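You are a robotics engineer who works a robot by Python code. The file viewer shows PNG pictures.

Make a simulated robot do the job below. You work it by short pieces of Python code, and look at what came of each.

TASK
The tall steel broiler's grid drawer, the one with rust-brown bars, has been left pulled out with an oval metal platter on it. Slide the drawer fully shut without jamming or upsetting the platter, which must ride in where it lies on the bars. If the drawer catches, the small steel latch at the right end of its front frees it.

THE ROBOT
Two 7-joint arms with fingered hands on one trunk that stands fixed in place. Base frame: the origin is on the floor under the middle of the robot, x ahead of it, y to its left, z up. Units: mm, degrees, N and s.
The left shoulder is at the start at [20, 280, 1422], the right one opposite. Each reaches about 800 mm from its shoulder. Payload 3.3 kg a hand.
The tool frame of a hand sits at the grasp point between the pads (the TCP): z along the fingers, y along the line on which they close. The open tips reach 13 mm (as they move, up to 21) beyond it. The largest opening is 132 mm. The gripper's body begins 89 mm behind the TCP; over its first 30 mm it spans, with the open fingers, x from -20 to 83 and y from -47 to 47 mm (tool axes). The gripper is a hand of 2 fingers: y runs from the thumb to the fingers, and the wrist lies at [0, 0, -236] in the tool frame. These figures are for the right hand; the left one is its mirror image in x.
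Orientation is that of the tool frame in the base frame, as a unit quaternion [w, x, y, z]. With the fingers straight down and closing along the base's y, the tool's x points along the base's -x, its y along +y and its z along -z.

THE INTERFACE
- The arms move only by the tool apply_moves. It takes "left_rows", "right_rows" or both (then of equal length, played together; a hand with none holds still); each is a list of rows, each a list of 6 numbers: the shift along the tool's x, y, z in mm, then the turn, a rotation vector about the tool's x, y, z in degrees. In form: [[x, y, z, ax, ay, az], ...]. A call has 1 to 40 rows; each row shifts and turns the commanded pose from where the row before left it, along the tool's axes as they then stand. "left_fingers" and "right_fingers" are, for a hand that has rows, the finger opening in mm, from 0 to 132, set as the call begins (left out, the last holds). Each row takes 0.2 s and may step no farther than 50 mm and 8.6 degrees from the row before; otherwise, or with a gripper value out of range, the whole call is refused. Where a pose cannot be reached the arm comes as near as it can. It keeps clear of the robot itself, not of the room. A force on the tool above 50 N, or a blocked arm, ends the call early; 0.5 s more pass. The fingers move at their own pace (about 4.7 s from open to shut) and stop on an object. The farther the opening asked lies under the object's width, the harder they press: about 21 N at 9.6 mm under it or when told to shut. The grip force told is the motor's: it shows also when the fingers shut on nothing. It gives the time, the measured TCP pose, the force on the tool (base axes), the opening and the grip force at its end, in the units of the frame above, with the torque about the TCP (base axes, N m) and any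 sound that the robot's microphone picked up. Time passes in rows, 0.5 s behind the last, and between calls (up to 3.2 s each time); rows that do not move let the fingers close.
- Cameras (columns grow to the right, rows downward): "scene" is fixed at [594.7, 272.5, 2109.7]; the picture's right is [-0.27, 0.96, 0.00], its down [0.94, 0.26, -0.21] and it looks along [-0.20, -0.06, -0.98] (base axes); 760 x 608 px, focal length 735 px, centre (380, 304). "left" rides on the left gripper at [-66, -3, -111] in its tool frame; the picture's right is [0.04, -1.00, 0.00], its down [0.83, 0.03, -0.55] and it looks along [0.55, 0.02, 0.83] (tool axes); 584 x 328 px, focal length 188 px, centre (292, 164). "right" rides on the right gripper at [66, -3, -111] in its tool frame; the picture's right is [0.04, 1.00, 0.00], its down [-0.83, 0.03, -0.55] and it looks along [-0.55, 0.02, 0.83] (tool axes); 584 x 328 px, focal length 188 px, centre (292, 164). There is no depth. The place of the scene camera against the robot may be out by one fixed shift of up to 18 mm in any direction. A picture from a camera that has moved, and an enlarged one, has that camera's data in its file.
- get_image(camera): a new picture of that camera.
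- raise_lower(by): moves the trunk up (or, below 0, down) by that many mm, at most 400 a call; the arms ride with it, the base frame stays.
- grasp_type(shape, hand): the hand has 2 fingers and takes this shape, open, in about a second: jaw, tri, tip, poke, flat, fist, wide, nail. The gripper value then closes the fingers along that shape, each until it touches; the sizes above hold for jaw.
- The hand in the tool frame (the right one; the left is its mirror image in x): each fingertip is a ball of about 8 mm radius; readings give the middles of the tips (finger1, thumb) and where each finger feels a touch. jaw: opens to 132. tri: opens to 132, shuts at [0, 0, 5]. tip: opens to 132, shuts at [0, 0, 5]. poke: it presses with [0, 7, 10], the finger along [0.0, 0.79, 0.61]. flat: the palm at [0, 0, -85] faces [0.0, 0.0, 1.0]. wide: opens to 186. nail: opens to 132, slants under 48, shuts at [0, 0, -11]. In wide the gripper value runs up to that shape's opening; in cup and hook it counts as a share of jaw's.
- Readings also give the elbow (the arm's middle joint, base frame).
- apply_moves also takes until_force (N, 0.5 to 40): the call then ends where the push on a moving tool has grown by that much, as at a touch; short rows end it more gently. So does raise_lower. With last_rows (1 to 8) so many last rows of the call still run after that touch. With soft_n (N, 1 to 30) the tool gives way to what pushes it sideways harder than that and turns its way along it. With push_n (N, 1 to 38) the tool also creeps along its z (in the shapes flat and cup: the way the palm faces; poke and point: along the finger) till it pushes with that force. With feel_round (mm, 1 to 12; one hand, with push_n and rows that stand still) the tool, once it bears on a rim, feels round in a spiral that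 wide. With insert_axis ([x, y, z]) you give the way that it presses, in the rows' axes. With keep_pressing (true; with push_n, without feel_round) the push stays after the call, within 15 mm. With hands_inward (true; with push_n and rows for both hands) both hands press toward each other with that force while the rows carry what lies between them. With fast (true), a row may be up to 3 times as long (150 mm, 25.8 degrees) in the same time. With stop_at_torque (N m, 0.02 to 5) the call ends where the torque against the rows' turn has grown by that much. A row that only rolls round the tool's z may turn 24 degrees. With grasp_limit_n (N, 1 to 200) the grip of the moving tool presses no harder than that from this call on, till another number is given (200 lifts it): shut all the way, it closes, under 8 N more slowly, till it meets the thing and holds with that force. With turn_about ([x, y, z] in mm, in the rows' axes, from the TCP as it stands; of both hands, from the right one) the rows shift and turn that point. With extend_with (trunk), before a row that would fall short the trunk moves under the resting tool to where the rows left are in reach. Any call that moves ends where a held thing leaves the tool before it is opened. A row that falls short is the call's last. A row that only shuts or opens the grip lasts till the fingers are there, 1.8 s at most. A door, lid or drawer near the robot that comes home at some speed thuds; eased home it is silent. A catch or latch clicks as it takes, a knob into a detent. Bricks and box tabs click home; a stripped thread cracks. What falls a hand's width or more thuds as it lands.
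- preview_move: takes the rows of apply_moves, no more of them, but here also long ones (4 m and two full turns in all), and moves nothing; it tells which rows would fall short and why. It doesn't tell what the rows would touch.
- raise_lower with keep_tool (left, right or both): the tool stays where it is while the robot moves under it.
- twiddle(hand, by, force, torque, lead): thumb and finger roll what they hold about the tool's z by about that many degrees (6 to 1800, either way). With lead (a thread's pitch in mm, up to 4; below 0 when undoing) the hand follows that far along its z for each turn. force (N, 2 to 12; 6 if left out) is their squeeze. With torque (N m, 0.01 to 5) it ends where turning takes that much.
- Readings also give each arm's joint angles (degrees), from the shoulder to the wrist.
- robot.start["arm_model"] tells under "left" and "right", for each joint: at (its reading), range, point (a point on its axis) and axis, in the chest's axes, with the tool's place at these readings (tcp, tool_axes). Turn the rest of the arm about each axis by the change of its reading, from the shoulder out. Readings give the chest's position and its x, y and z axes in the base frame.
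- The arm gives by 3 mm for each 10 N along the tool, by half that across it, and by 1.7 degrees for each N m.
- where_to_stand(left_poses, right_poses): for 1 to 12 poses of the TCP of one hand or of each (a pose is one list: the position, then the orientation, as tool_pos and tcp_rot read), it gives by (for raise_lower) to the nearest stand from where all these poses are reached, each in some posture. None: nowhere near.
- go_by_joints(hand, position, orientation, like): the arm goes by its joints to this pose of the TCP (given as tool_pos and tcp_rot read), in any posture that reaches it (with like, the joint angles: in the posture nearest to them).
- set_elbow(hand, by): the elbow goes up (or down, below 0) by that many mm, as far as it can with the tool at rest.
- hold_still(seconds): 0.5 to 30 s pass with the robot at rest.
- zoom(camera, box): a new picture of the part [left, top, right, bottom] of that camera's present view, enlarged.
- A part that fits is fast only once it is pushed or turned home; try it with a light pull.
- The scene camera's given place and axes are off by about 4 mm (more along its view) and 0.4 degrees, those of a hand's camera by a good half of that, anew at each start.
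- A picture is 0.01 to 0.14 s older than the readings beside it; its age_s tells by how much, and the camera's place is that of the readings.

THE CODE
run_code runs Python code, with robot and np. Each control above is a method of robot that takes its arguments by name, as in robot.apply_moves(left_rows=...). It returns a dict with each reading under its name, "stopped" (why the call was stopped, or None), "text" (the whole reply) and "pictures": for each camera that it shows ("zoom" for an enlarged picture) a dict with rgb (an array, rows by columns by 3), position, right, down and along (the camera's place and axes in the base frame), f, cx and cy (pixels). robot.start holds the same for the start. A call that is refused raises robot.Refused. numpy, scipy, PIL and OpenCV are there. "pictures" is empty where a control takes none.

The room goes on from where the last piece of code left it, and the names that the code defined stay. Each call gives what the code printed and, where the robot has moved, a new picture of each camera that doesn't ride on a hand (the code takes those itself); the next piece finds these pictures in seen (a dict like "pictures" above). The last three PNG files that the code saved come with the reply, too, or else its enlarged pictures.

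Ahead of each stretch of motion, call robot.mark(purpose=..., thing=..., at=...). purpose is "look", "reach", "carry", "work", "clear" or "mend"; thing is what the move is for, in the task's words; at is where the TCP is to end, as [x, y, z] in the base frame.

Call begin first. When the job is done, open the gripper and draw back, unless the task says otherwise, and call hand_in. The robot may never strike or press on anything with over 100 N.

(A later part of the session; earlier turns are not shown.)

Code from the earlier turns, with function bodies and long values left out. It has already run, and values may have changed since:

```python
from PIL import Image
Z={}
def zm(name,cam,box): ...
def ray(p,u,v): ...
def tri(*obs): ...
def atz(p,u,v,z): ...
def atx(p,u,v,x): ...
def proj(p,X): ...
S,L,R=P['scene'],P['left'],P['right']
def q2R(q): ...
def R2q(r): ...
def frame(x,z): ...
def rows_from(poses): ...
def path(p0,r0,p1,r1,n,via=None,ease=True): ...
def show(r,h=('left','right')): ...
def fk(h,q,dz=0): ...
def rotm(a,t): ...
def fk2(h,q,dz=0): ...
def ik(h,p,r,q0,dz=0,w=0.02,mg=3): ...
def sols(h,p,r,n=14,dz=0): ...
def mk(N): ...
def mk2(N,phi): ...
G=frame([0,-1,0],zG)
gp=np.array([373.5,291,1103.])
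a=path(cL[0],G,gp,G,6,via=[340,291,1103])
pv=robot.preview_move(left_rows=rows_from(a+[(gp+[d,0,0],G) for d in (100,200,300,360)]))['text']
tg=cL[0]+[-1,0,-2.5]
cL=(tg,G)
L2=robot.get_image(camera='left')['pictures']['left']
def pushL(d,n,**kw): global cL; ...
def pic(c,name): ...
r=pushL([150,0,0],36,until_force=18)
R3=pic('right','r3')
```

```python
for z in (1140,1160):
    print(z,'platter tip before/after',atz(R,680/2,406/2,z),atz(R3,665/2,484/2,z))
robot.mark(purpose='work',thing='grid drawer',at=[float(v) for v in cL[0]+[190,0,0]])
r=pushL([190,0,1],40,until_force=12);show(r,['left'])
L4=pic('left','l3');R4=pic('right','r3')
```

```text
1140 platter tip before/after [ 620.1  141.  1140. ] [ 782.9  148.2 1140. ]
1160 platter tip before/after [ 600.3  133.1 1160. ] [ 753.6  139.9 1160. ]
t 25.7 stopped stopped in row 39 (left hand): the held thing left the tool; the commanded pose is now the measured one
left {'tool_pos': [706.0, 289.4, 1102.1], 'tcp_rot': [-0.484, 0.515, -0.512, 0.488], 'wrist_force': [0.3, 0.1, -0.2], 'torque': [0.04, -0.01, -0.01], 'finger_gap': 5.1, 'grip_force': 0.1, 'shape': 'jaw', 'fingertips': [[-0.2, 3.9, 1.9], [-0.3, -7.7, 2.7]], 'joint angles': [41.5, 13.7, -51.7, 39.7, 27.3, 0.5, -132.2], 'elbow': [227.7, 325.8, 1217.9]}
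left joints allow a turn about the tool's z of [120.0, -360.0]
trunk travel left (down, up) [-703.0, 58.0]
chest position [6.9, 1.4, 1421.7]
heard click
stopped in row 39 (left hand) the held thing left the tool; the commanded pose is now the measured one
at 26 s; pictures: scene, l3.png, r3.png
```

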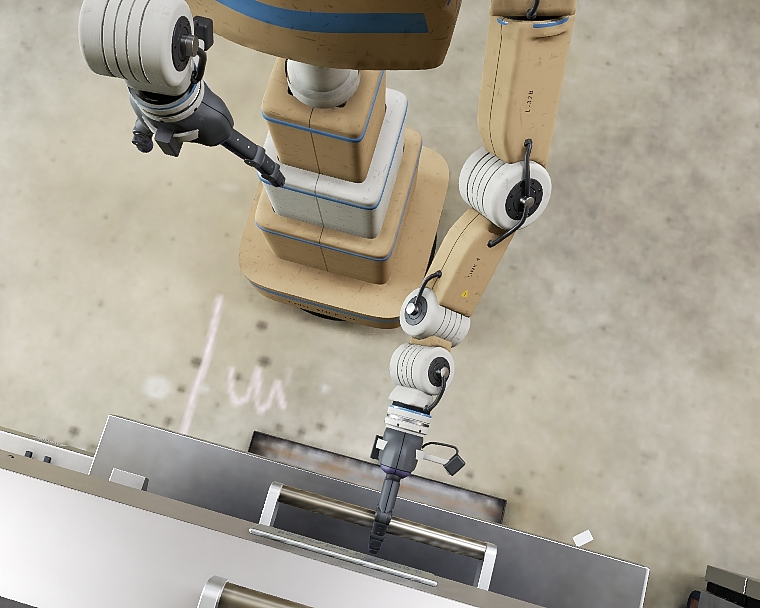

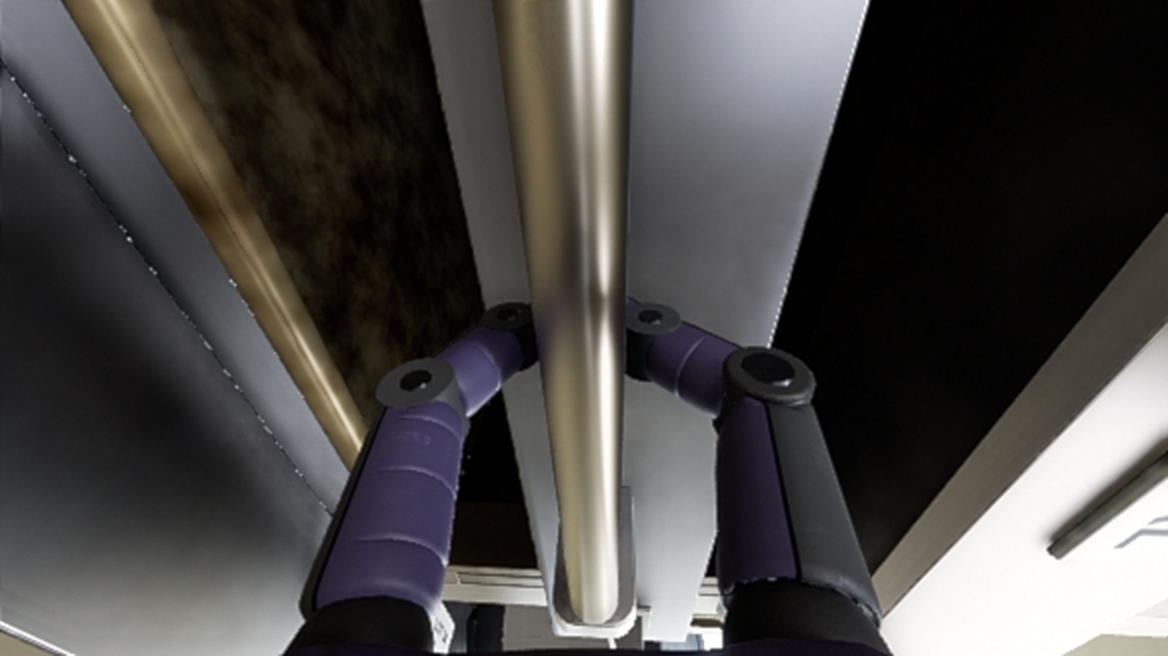

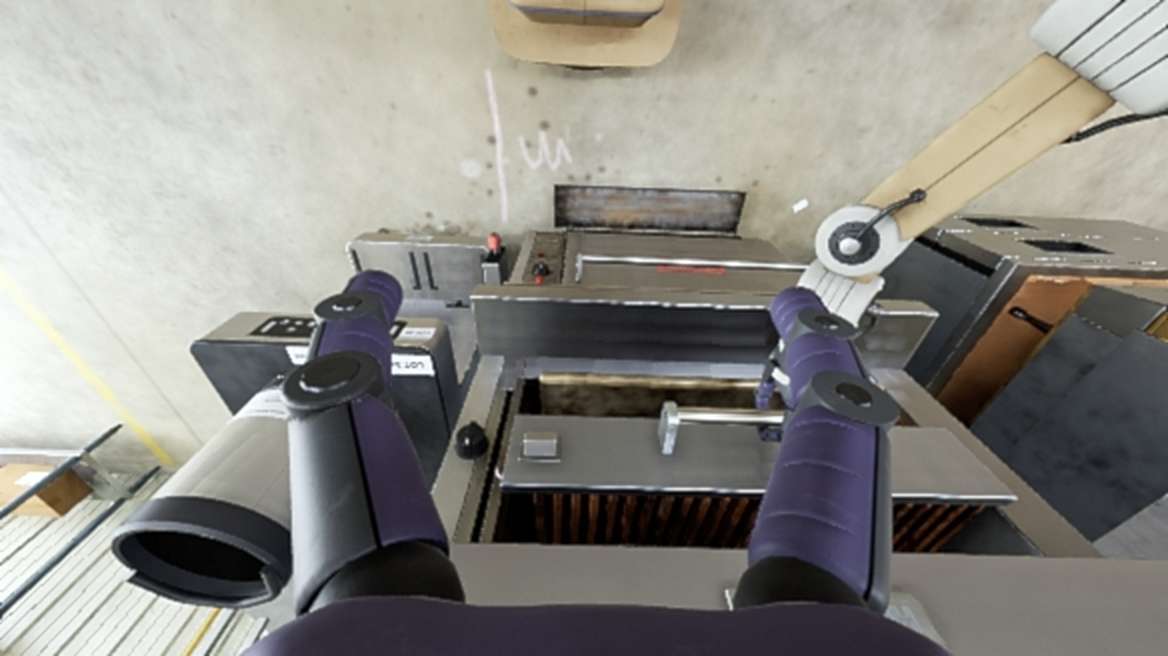

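```python
S4=seen['scene']
print('bar',atz(S4,283,494,1103)+[7.5,-6,0],atz(S4,484,551,1103)+[7.5,-6,0])
print('front corner',atz(R4,500/2,487/2,1180),atz(R,474/2,282/2,1180))
def zb(name,cam,box):
    p=zm(name,cam,box);im=Image.fromarray(p['rgb']);im.resize((im.width*2,im.height*2),Image.LANCZOS).save(name+'.png');return p
zb('r4a','right',[215,190,325,280]);zb('r4b','right',[430,175,560,290]);zb('l4a','left',[210,245,380,328])
```

```text
bar [ 678.7  154.1 1103. ] [ 677.7  428.4 1103. ]
front corner [ 742.2  -88.  1180. ] [ 436.1  -86.3 1180. ]
r4a (328, 584, 3) 685.9 372.2 -94.8
r4b (328, 584, 3) 536.8 -248.8 -31.4
l4a (328, 584, 3) 646.5 281.7 -235.4
at 26 s; pictures: r4a.png, r4b.png, l4a.png
```

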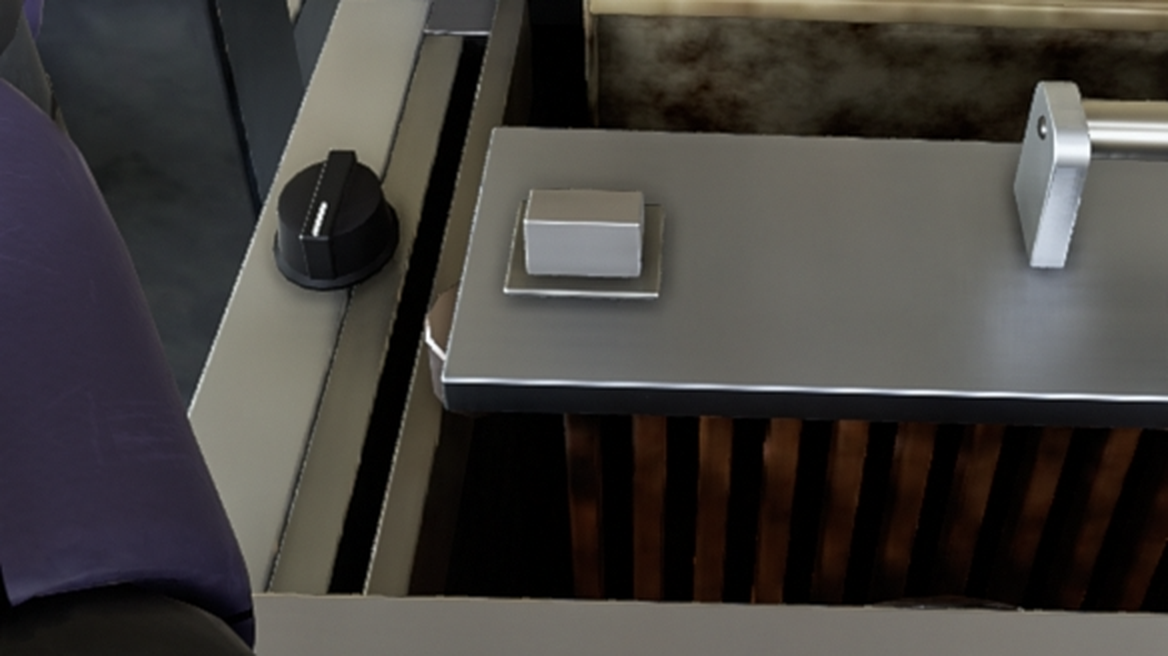

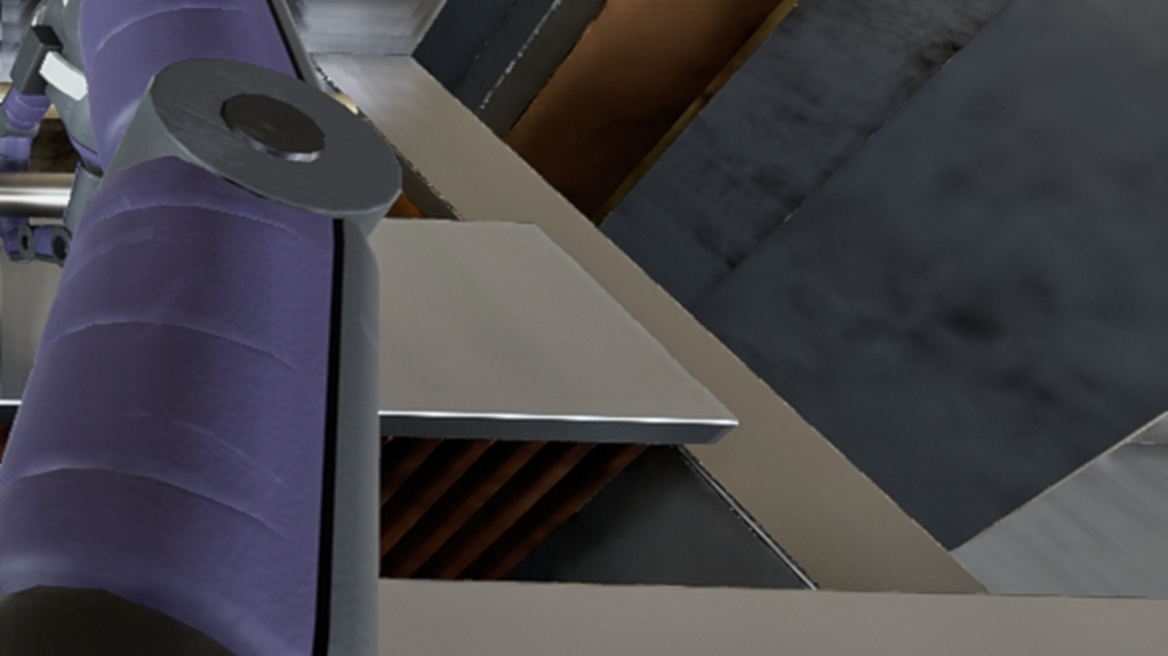

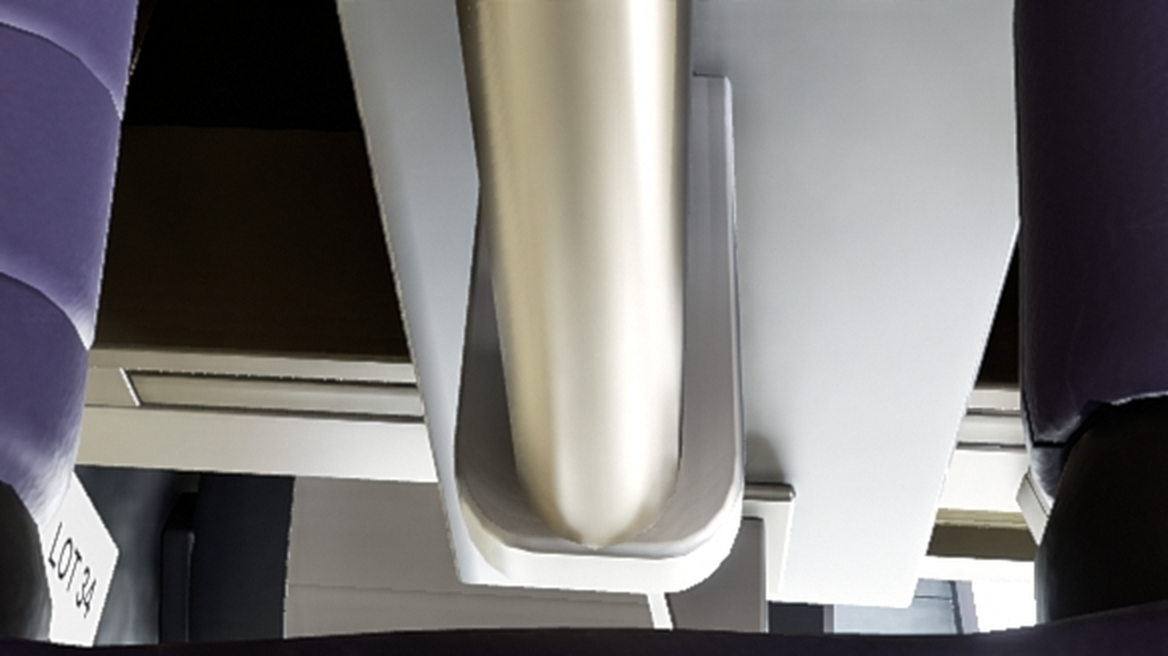

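```python
A=Z['r4a'];B=Z['l4a']
print('slot plate outer',tri((A,425/2,35/2),(B,137/2,404/2)))
print('slot plate inner',tri((A,490/2,37/2),(B,123/2,370/2)))
print('front top corner',tri((A,444/2,379/2),(B,910/2,606/2)))
print('front bottom corner',tri((A,494/2,128/2),(B,459/2,582/2)))
print('latch plate top left',tri((A,658/2,295/2),(B,795/2,497/2)))
print('latch top back left',tri((A,640/2,276/2),(B,765/2,520/2)))
print('latch top front r/l via scene',tri((A,525/2,222/2),(S4,114,468)),tri((A,641/2,225/2),(S4,146,477)))
Bl=Z['l_latch'];sh=dict(Bl);sh['position']=Bl['position']+[302,0,0]
print('latch front top left',tri((A,641/2,225/2),(sh,640/2,369/2)))
print('latch front top right',tri((A,525/2,222/2),(sh,634/2,512/2)))
print('latch front bot left',tri((A,641/2,192/2),(sh,516/2,343/2)))
print('latch back top left',tri((A,640/2,276/2),(sh,650/2,194/2)))
def aty(p,u,v,y):
    o,d=ray(p,u,v);return (o+d*(y-o[1])/d[1]).round(1)
print([aty(sh,u/2,v/2,-17) for u,v in [(640,369),(516,343),(470,187),(650,194)]])
print([aty(sh,u/2,v/2,-9) for u,v in [(417,145),(695,155)]])
print('platter tip',atz(A,940/2,602/2,1160),atz(A,940/2,602/2,1175),atz(R,680/2,406/2,1175),atz(R3,665/2,484/2,1175))
```

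```text
slot plate outer (array([ 794.2, -145.7,  933.2]), [2.5, 2.5])
slot plate inner (array([ 789.8, -109.8,  937.9]), [2.5, 2.5])
front top corner (array([ 728.8,  -84.7, 1182.6]), [1.6, 1.6])
front bottom corner (array([ 729.6,  -85.5, 1059.5]), [2.1, 2.1])
latch plate top left (array([ 725.7,   -9.5, 1146.7]), [1.6, 1.6])
latch top back left (array([ 723.4,  -16.8, 1139.8]), [1.7, 1.7])
latch top front r/l via scene (array([ 695.8,  -57.4, 1139.6]), [2.1, 2.1]) (array([ 695.6,  -14. , 1139.5]), [2.1, 2.1])
latch front top left (array([ 697.6,  -16.6, 1137.1]), [1.4, 1.4])
latch front top right (array([ 698.1,  -60.3, 1136.8]), [1.5, 1.5])
latch front bot left (array([ 701.2,  -17.7, 1118.5]), [1.2, 1.2])
latch back top left (array([ 724.9,  -16.9, 1139.2]), [1.3, 1.3])
[array([ 696.7,  -17. , 1136.1]), array([ 699.9,  -17. , 1117.6]), array([ 724.1,  -17. , 1109.9]), array([ 723.9,  -17. , 1138.2])]
[array([ 726. ,   -9. , 1101.7]), array([ 725.8,   -9. , 1145.1])]
platter tip [ 924.6  121.6 1160. ] [ 894.7  116.3 1175. ] [ 585.4  127.2 1175. ] [ 731.6  133.7 1175. ]
at 26 s; pictures: none, as the robot has not moved
```

```python
sl=Z['s_latch']
for z in (1140,1160): print(z,[atz(sl,u,v,z)+[7.5+300,-6,0] for u,v in [(137,267),(90,398),(277,308),(226,436)]])
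print('boss',[atx(A,u/2,v/2,751) for u,v in [(425,328),(455,288),(445,358)]])
print('jamb inner',[atx(A,u/2,v/2,791) for u,v in [(366,592),(497,5),(408,595),(530,5),(270,590),(188,415)]])
print('jamb L',[atx(Z['r4b'],u/2,v/2,791) for u,v in [(815,585),(680,447),(950,550),(412,57)]],'front L',atx(Z['r4b'],738/2,423/2,730))
def avg(cam,box,n=8,g=0.45,name='e'):
    a=np.mean([robot.zoom(camera=cam,box=box)['pictures']['zoom']['rgb'].astype(float) for i in range(n)],0)
    im=Image.fromarray((255*(a/255)**g).astype('uint8'));im.resize((im.width*2,im.height*2),Image.LANCZOS).save(name+'.png')
avg('right',[225,170,305,280],name='e1');avg('left',[0,0,584,328],name='e2');avg('right',[236,225,276,255],name='e3',g=0.6)
```

```text
1140 [array([ 755.3, -105.1, 1140. ]), array([ 790.1, -105.3, 1140. ]), array([ 755.9,  -68. , 1140. ]), array([ 790.2,  -69.6, 1140. ])]
1160 [array([ 758.3,  -97.5, 1160. ]), array([ 792.4,  -97.6, 1160. ]), array([ 758.9,  -61.1, 1160. ]), array([ 792.5,  -62.7, 1160. ])]
boss [array([ 751. , -100. , 1147.7]), array([ 751. ,  -91.6, 1128.9]), array([ 751. ,  -89.8, 1160.7])]
jamb inner [array([ 791. , -108.8, 1228.3]), array([ 791. , -109.7,  914.7]), array([ 791. ,  -93.6, 1229. ]), array([791. , -91.7, 913.9]), array([ 791. , -142.9, 1228.4]), array([ 791. , -194.5, 1161.8])]
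jamb L [array([ 791. ,  647.9, 1227.6]), array([ 791. ,  646.8, 1158.8]), array([ 791. ,  734.5, 1209.5]), array([791. , 734.4, 836.3])] front L [ 730.   610.6 1184.5]
at 26 s; pictures: e1.png, e2.png, e3.png
```

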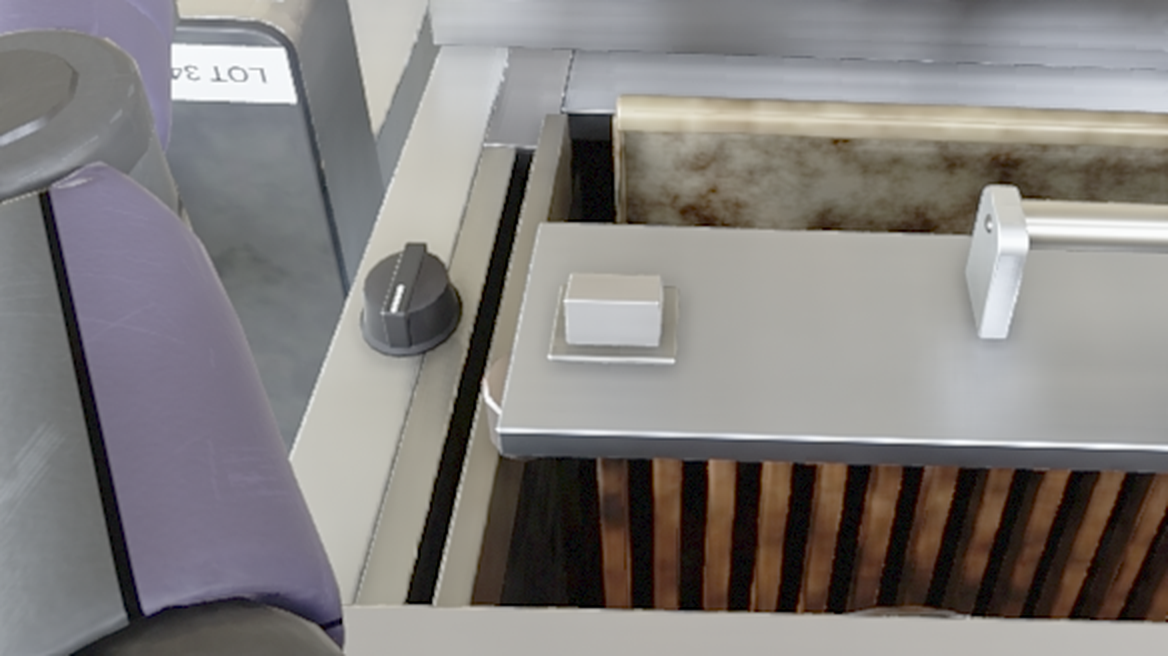

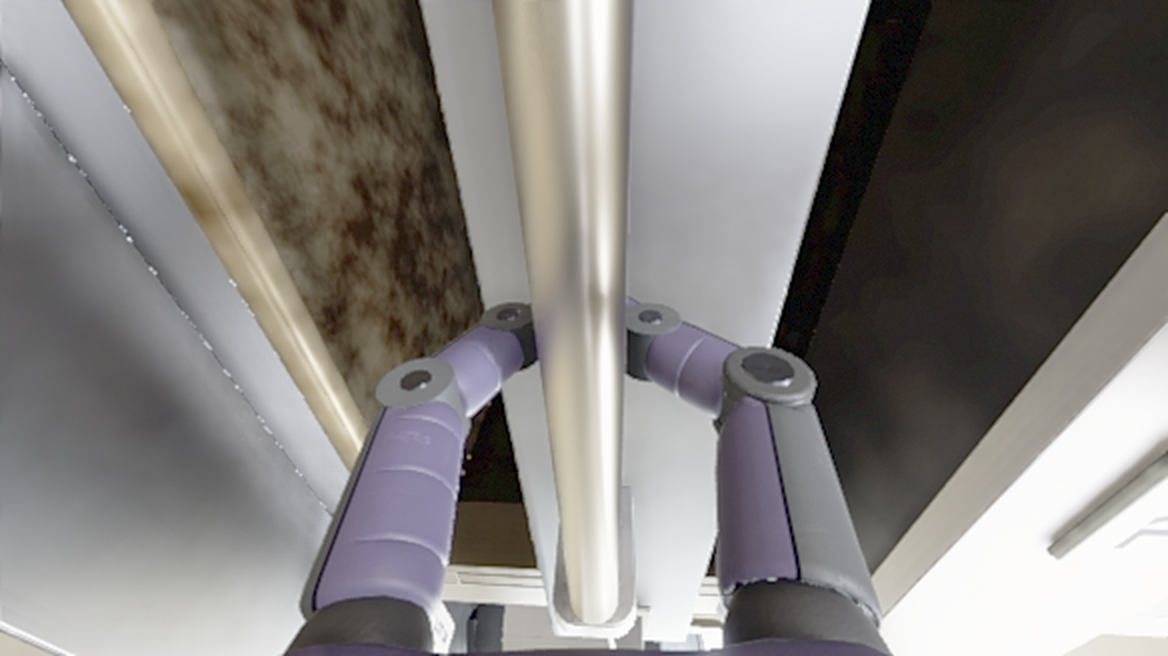

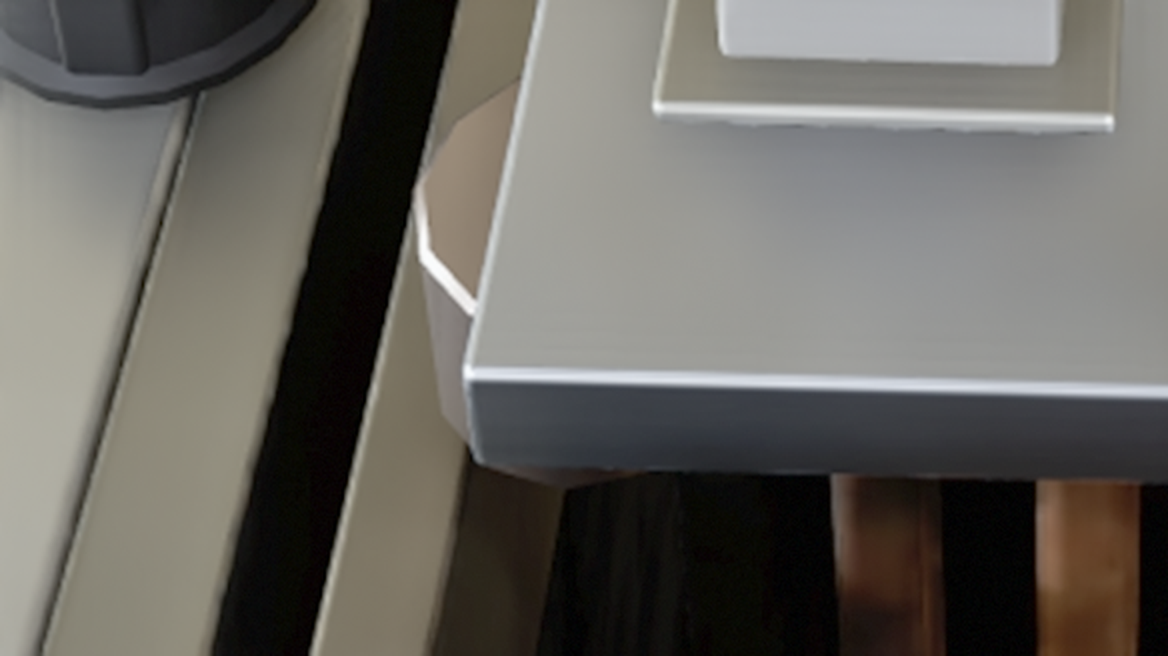

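```python
E=zm('e3b','right',[236,225,276,255])
c=atx(E,467/2,372/2,729);print('corner',c,'back',atz(E,478/2,460/2,c[2]))
for xf in (747,749,751):
    v=atx(E,421/2,250/2,xf);print('boss vertex',v,'back',atz(E,443/2,415/2,v[2]))
def vline(o1,o2):
    (a,d),(b,e)=ray(*o1),ray(*o2);t=np.linalg.solve(np.c_[d[:2],-e[:2]],(b-a)[:2]);return (a+d*t[0]).round(1),(b+e*t[1]).round(1)
print('jamb inner edge',vline((E,465/2,470/2),(B,990/2,386/2)),vline((A,513/2,100/2),(B,400/2,362/2)))
print('slot inner',vline((E,375/2,400/2),(B,990/2,409/2)),vline((A,475/2,100/2),(B,400/2,383/2)))
print('slot plate outer',vline((E,120/2,400/2),(B,990/2,443/2)),vline((A,405/2,100/2),(B,400/2,417/2)))
print('outer edge',vline((A,188/2,415/2),(B,980/2,510/2)),vline((A,300/2,110/2),(B,400/2,480/2)))
print('front corner',vline((E,467/2,372/2),(B,910/2,606/2)))
zb('l4b','left',[335,285,375,328])
```

```text
e3b (328, 584, 3) 2057.6 685.6 -666.9
corner [ 729.   -84.4 1184.3] back [ 746.9  -84.5 1184.3]
boss vertex [ 747.   -97.2 1155.1] back [ 782.5  -97.3 1155.1]
boss vertex [ 749.   -97.6 1153.7] back [ 784.6  -97.8 1153.7]
boss vertex [ 751.   -98.1 1152.3] back [ 786.7  -98.2 1152.3]
jamb inner edge (array([ 786.8,  -93.8, 1160.2]), array([ 786.8,  -93.8, 1216.7])) (array([785.1, -89.7, 991.3]), array([ 785.1,  -89.7, 1031.9]))
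slot inner (array([ 786.1, -107.5, 1150.8]), array([ 786.1, -107.5, 1218.5])) (array([ 787.1, -109. ,  990.1]), array([ 787.1, -109. , 1029.5]))
slot plate outer (array([ 790.5, -142.7, 1148.9]), array([ 790.5, -142.7, 1224.5])) (array([ 791.5, -144.9,  987.3]), array([ 791.5, -144.9, 1025. ]))
outer edge (array([ 789.6, -194. , 1162.7]), array([ 789.6, -194. , 1228.2])) (array([ 790.8, -194.9,  996.9]), array([ 790.8, -194.9, 1019.7]))
front corner (array([ 727.5,  -84.1, 1185.3]), array([ 727.5,  -84.1, 1181.2]))
l4b (328, 584, 3) 1435.5 -188.6 -923.0
at 26 s; pictures: e3b.png, l4b.png
```

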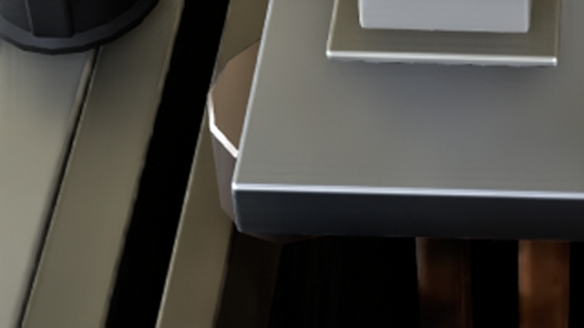

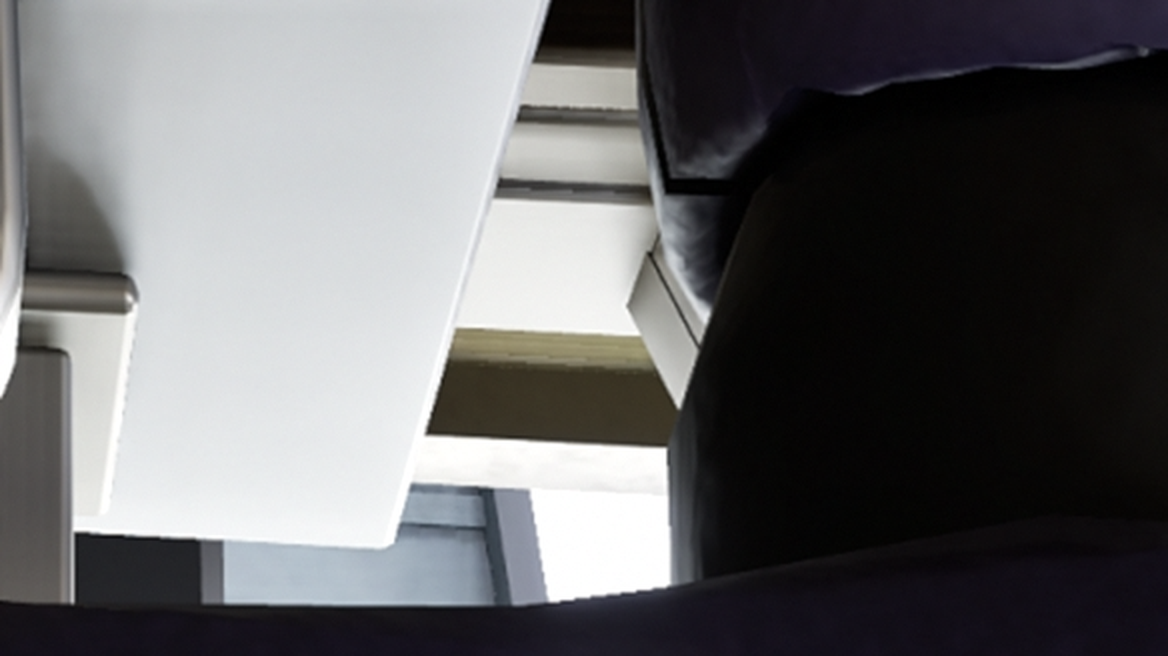

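```python
b0=zm('b0','scene',[245,470,315,526])
cL=(np.array(r['left_tool_pos']),q2R(r['left_tcp_rot']))
robot.mark(purpose='work',thing='grid drawer',at=[720.,289.,1102.])
r=pushL([28,0,0],16,until_force=20);show(r,['left'])
b1=zm('b1','scene',[245,470,315,526])
import cv2
g=lambda p:cv2.cvtColor(p['rgb'],cv2.COLOR_RGB2GRAY).astype('float32')
def shift(b0,b1):
    m=cv2.matchTemplate(g(b1),g(b0)[110:260,240:480],cv2.TM_CCOEFF_NORMED);_,v,_,l=cv2.minMaxLoc(m);return (np.array(l)-[240,110])/b0['f']*1000,v
print(shift(b0,b1));L5=pic('left','l3')
```

```text
b0 (608, 760, 3) 7979.4 1465.7 -1802.3
t 28.9 stopped stopped in row 13 (left hand): the force on the tool changed by as much as was asked; the commanded pose now lies on the row's line, as far along as the tool got
left {'tool_pos': [722.8, 289.5, 1098.8], 'tcp_rot': [-0.484, 0.515, -0.513, 0.487], 'wrist_force': [-11.5, -0.4, 0.5], 'torque': [0.0, -0.07, -0.04], 'finger_gap': 0.1, 'grip_force': 20.6, 'shape': 'jaw', 'fingertips': [[-0.4, 4.8, 4.2], [0.4, -5.4, 3.7]], 'joint angles': [50.1, 3.1, -45.0, 13.1, 24.0, 15.2, -133.3], 'elbow': [257.1, 276.2, 1247.7]}
left joints allow a turn about the tool's z of [50.0, -360.0]
trunk travel left (down, up) [-702.0, 59.0]
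chest position [3.1, 2.0, 1421.1]
stopped in row 13 (left hand) the force on the tool changed by as much as was asked; the commanded pose now lies on the row's line, as far along as the tool got
b1 (608, 760, 3) 7979.4 1465.7 -1802.3
(array([0., 0.]), 0.9993718862533569)
at 29 s; pictures: scene, b0.png, b1.png, l3.png
```

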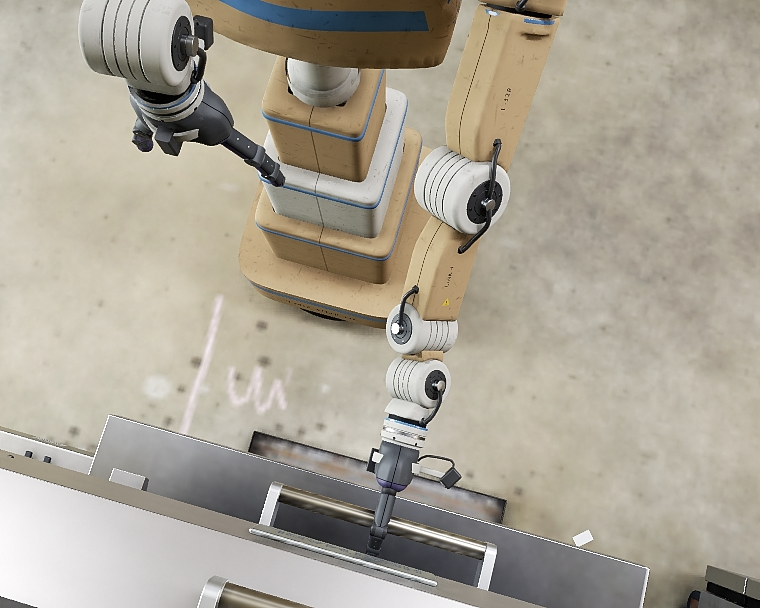

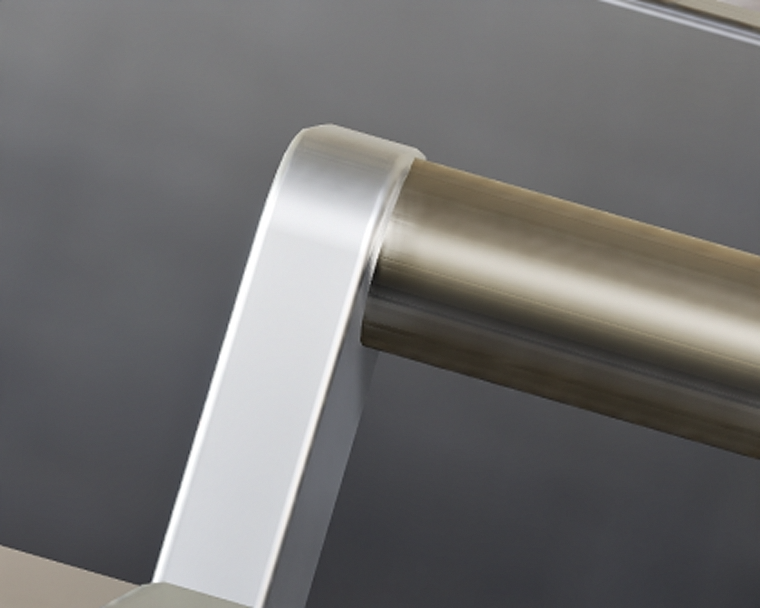

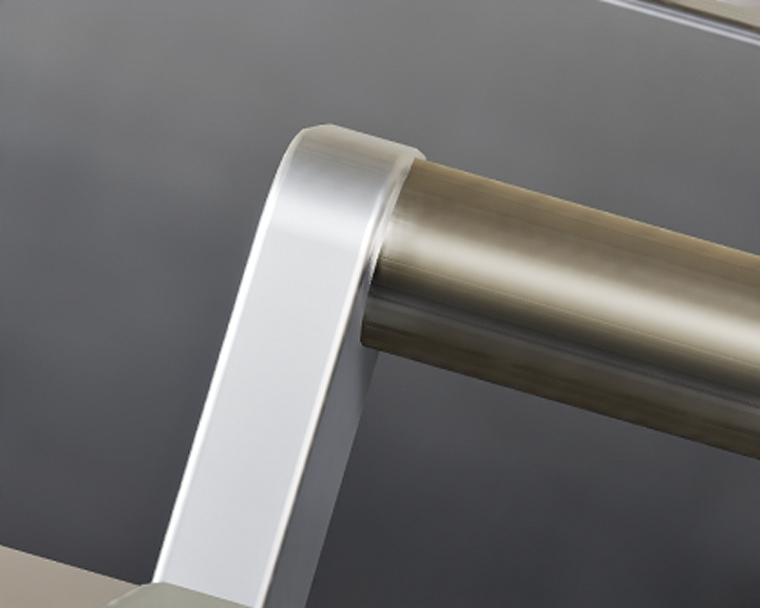

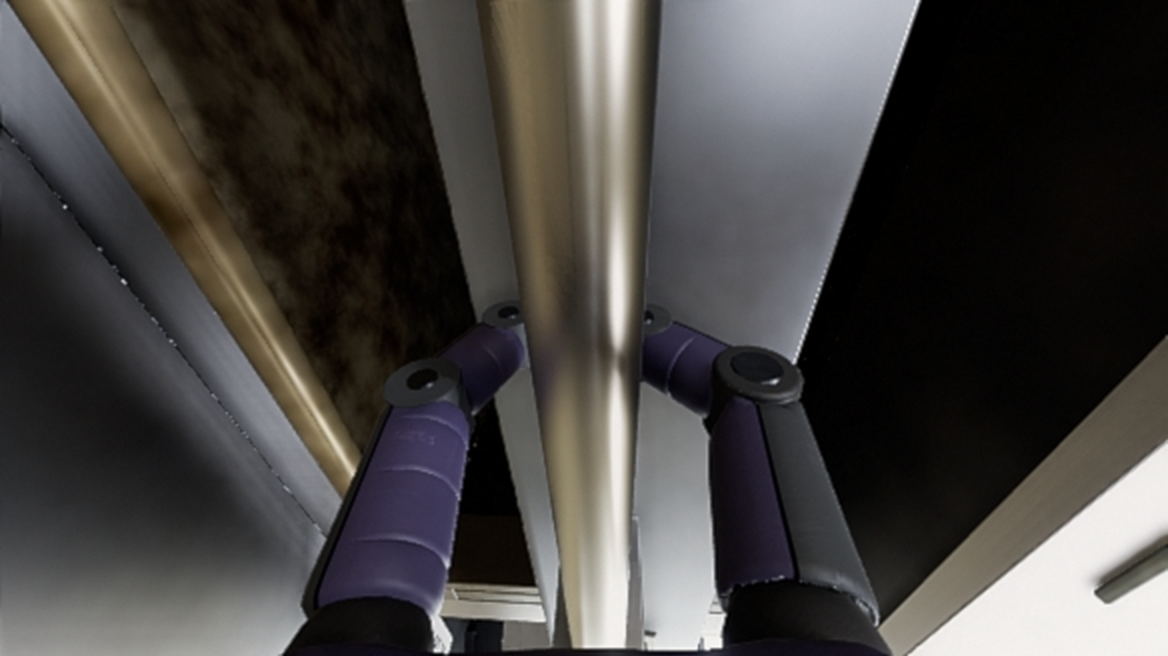

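```python
p0=np.array(r['left_tool_pos']);Gm=cL[1]
steps=[5,4,3,2,2,2,2,2,3,6,11,17,22,25,25,24,20,12,5]
ps=[(p0,Gm)];x=0
for i,s in enumerate(steps):
    x+=s;ps.append((p0+[-x,0,3.5*min(1,x/22)],Gm))
rw=rows_from(ps);pv=robot.preview_move(left_rows=rw)['text'];print(pv)
if pv.startswith('every'):
    robot.mark(purpose='clear',thing='grid drawer handle',at=[float(v) for v in ps[-1][0]])
    r=robot.apply_moves(left_rows=rw,left_fingers=100);show(r,['left'])
    b2=robot.zoom(camera='scene',box=[245,470,315,526])['pictures']['zoom'];print(shift(b0,b2))
    L6=pic('left','l3');avg('right',[225,190,385,285],name='e1',g=0.6)
```

```text
every row is in reach
left fingertips at the last pose, as now bent (base frame): [[536.0, 290.0, 1101.0], [535.0, 290.0, 1111.0]]
t 33.7 stopped None
left {'tool_pos': [532.9, 289.7, 1107.8], 'tcp_rot': [-0.485, 0.515, -0.512, 0.488], 'wrist_force': [0.5, 0.0, 0.0], 'torque': [0.01, 0.0, 0.03], 'finger_gap': 99.3, 'grip_force': 0.1, 'shape': 'jaw', 'fingertips': [[0.0, 56.8, 4.5], [0.7, -57.9, 4.5]], 'joint angles': [19.1, 38.2, -66.5, 95.3, 53.9, -20.4, -143.9], 'elbow': [110.5, 438.9, 1195.7]}
left joints allow a turn about the tool's z of [30.0, -360.0]
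trunk travel left (down, up) [-702.0, 59.0]
chest position [4.9, 2.1, 1421.0]
(array([0., 0.]), 0.9987438321113586)
at 34 s; pictures: scene, l3.png, e1.png
```

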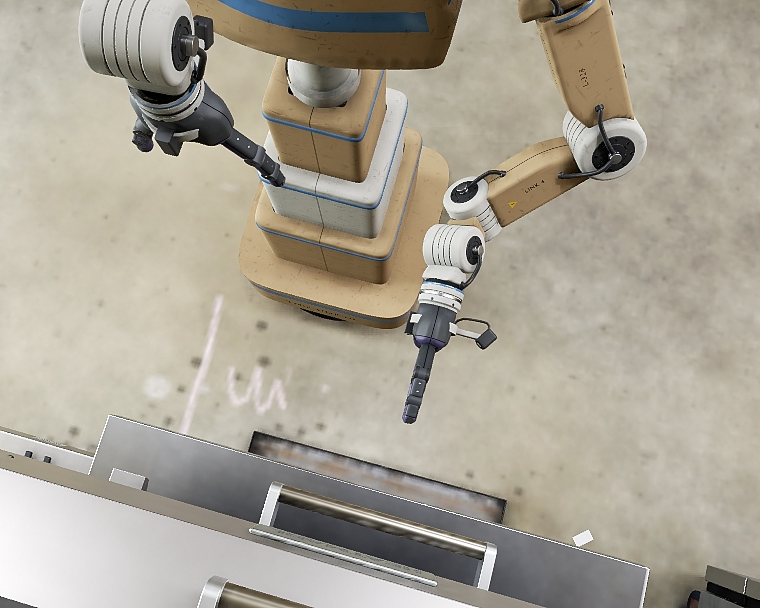

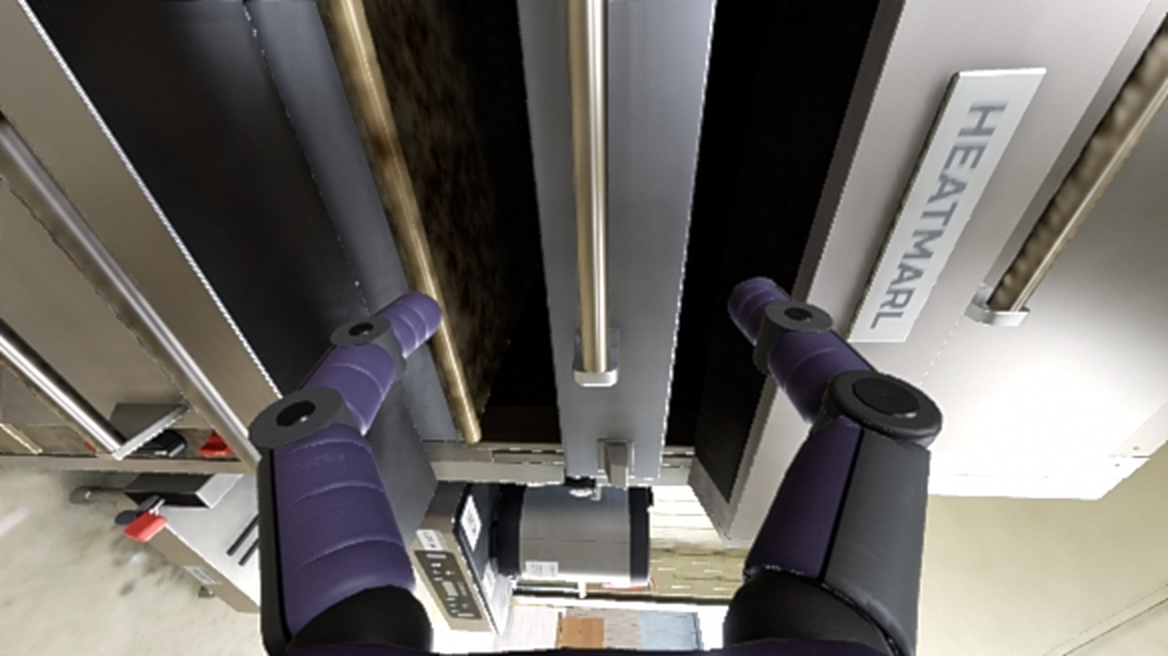

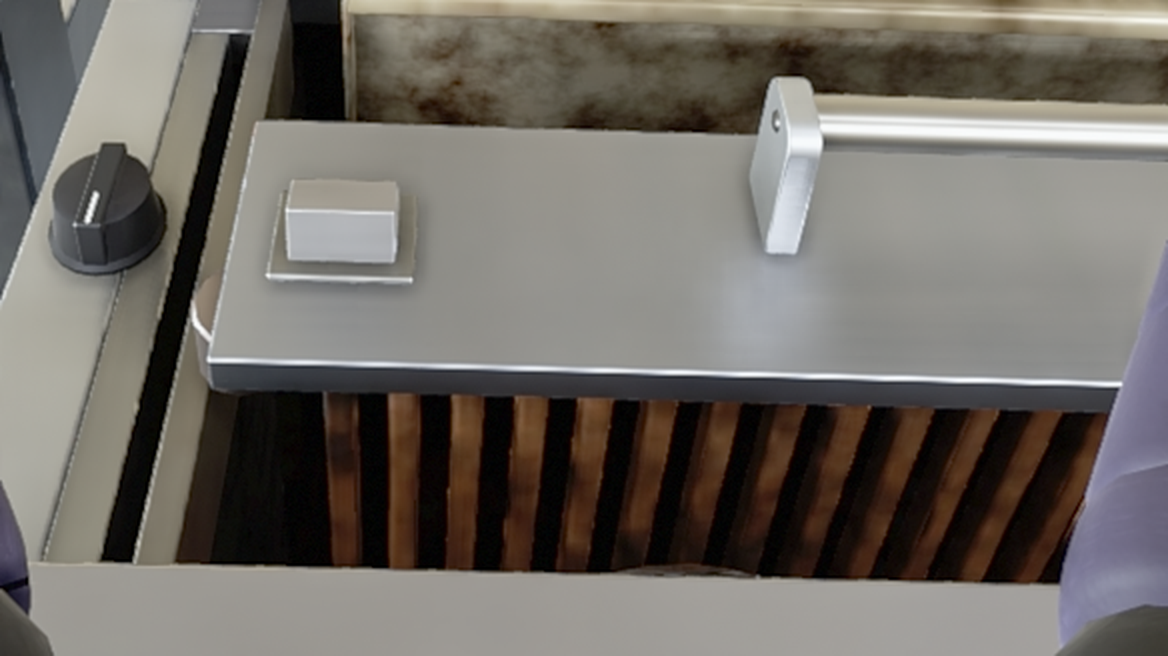

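Request:
hand_in()

```text
Handed in.
```

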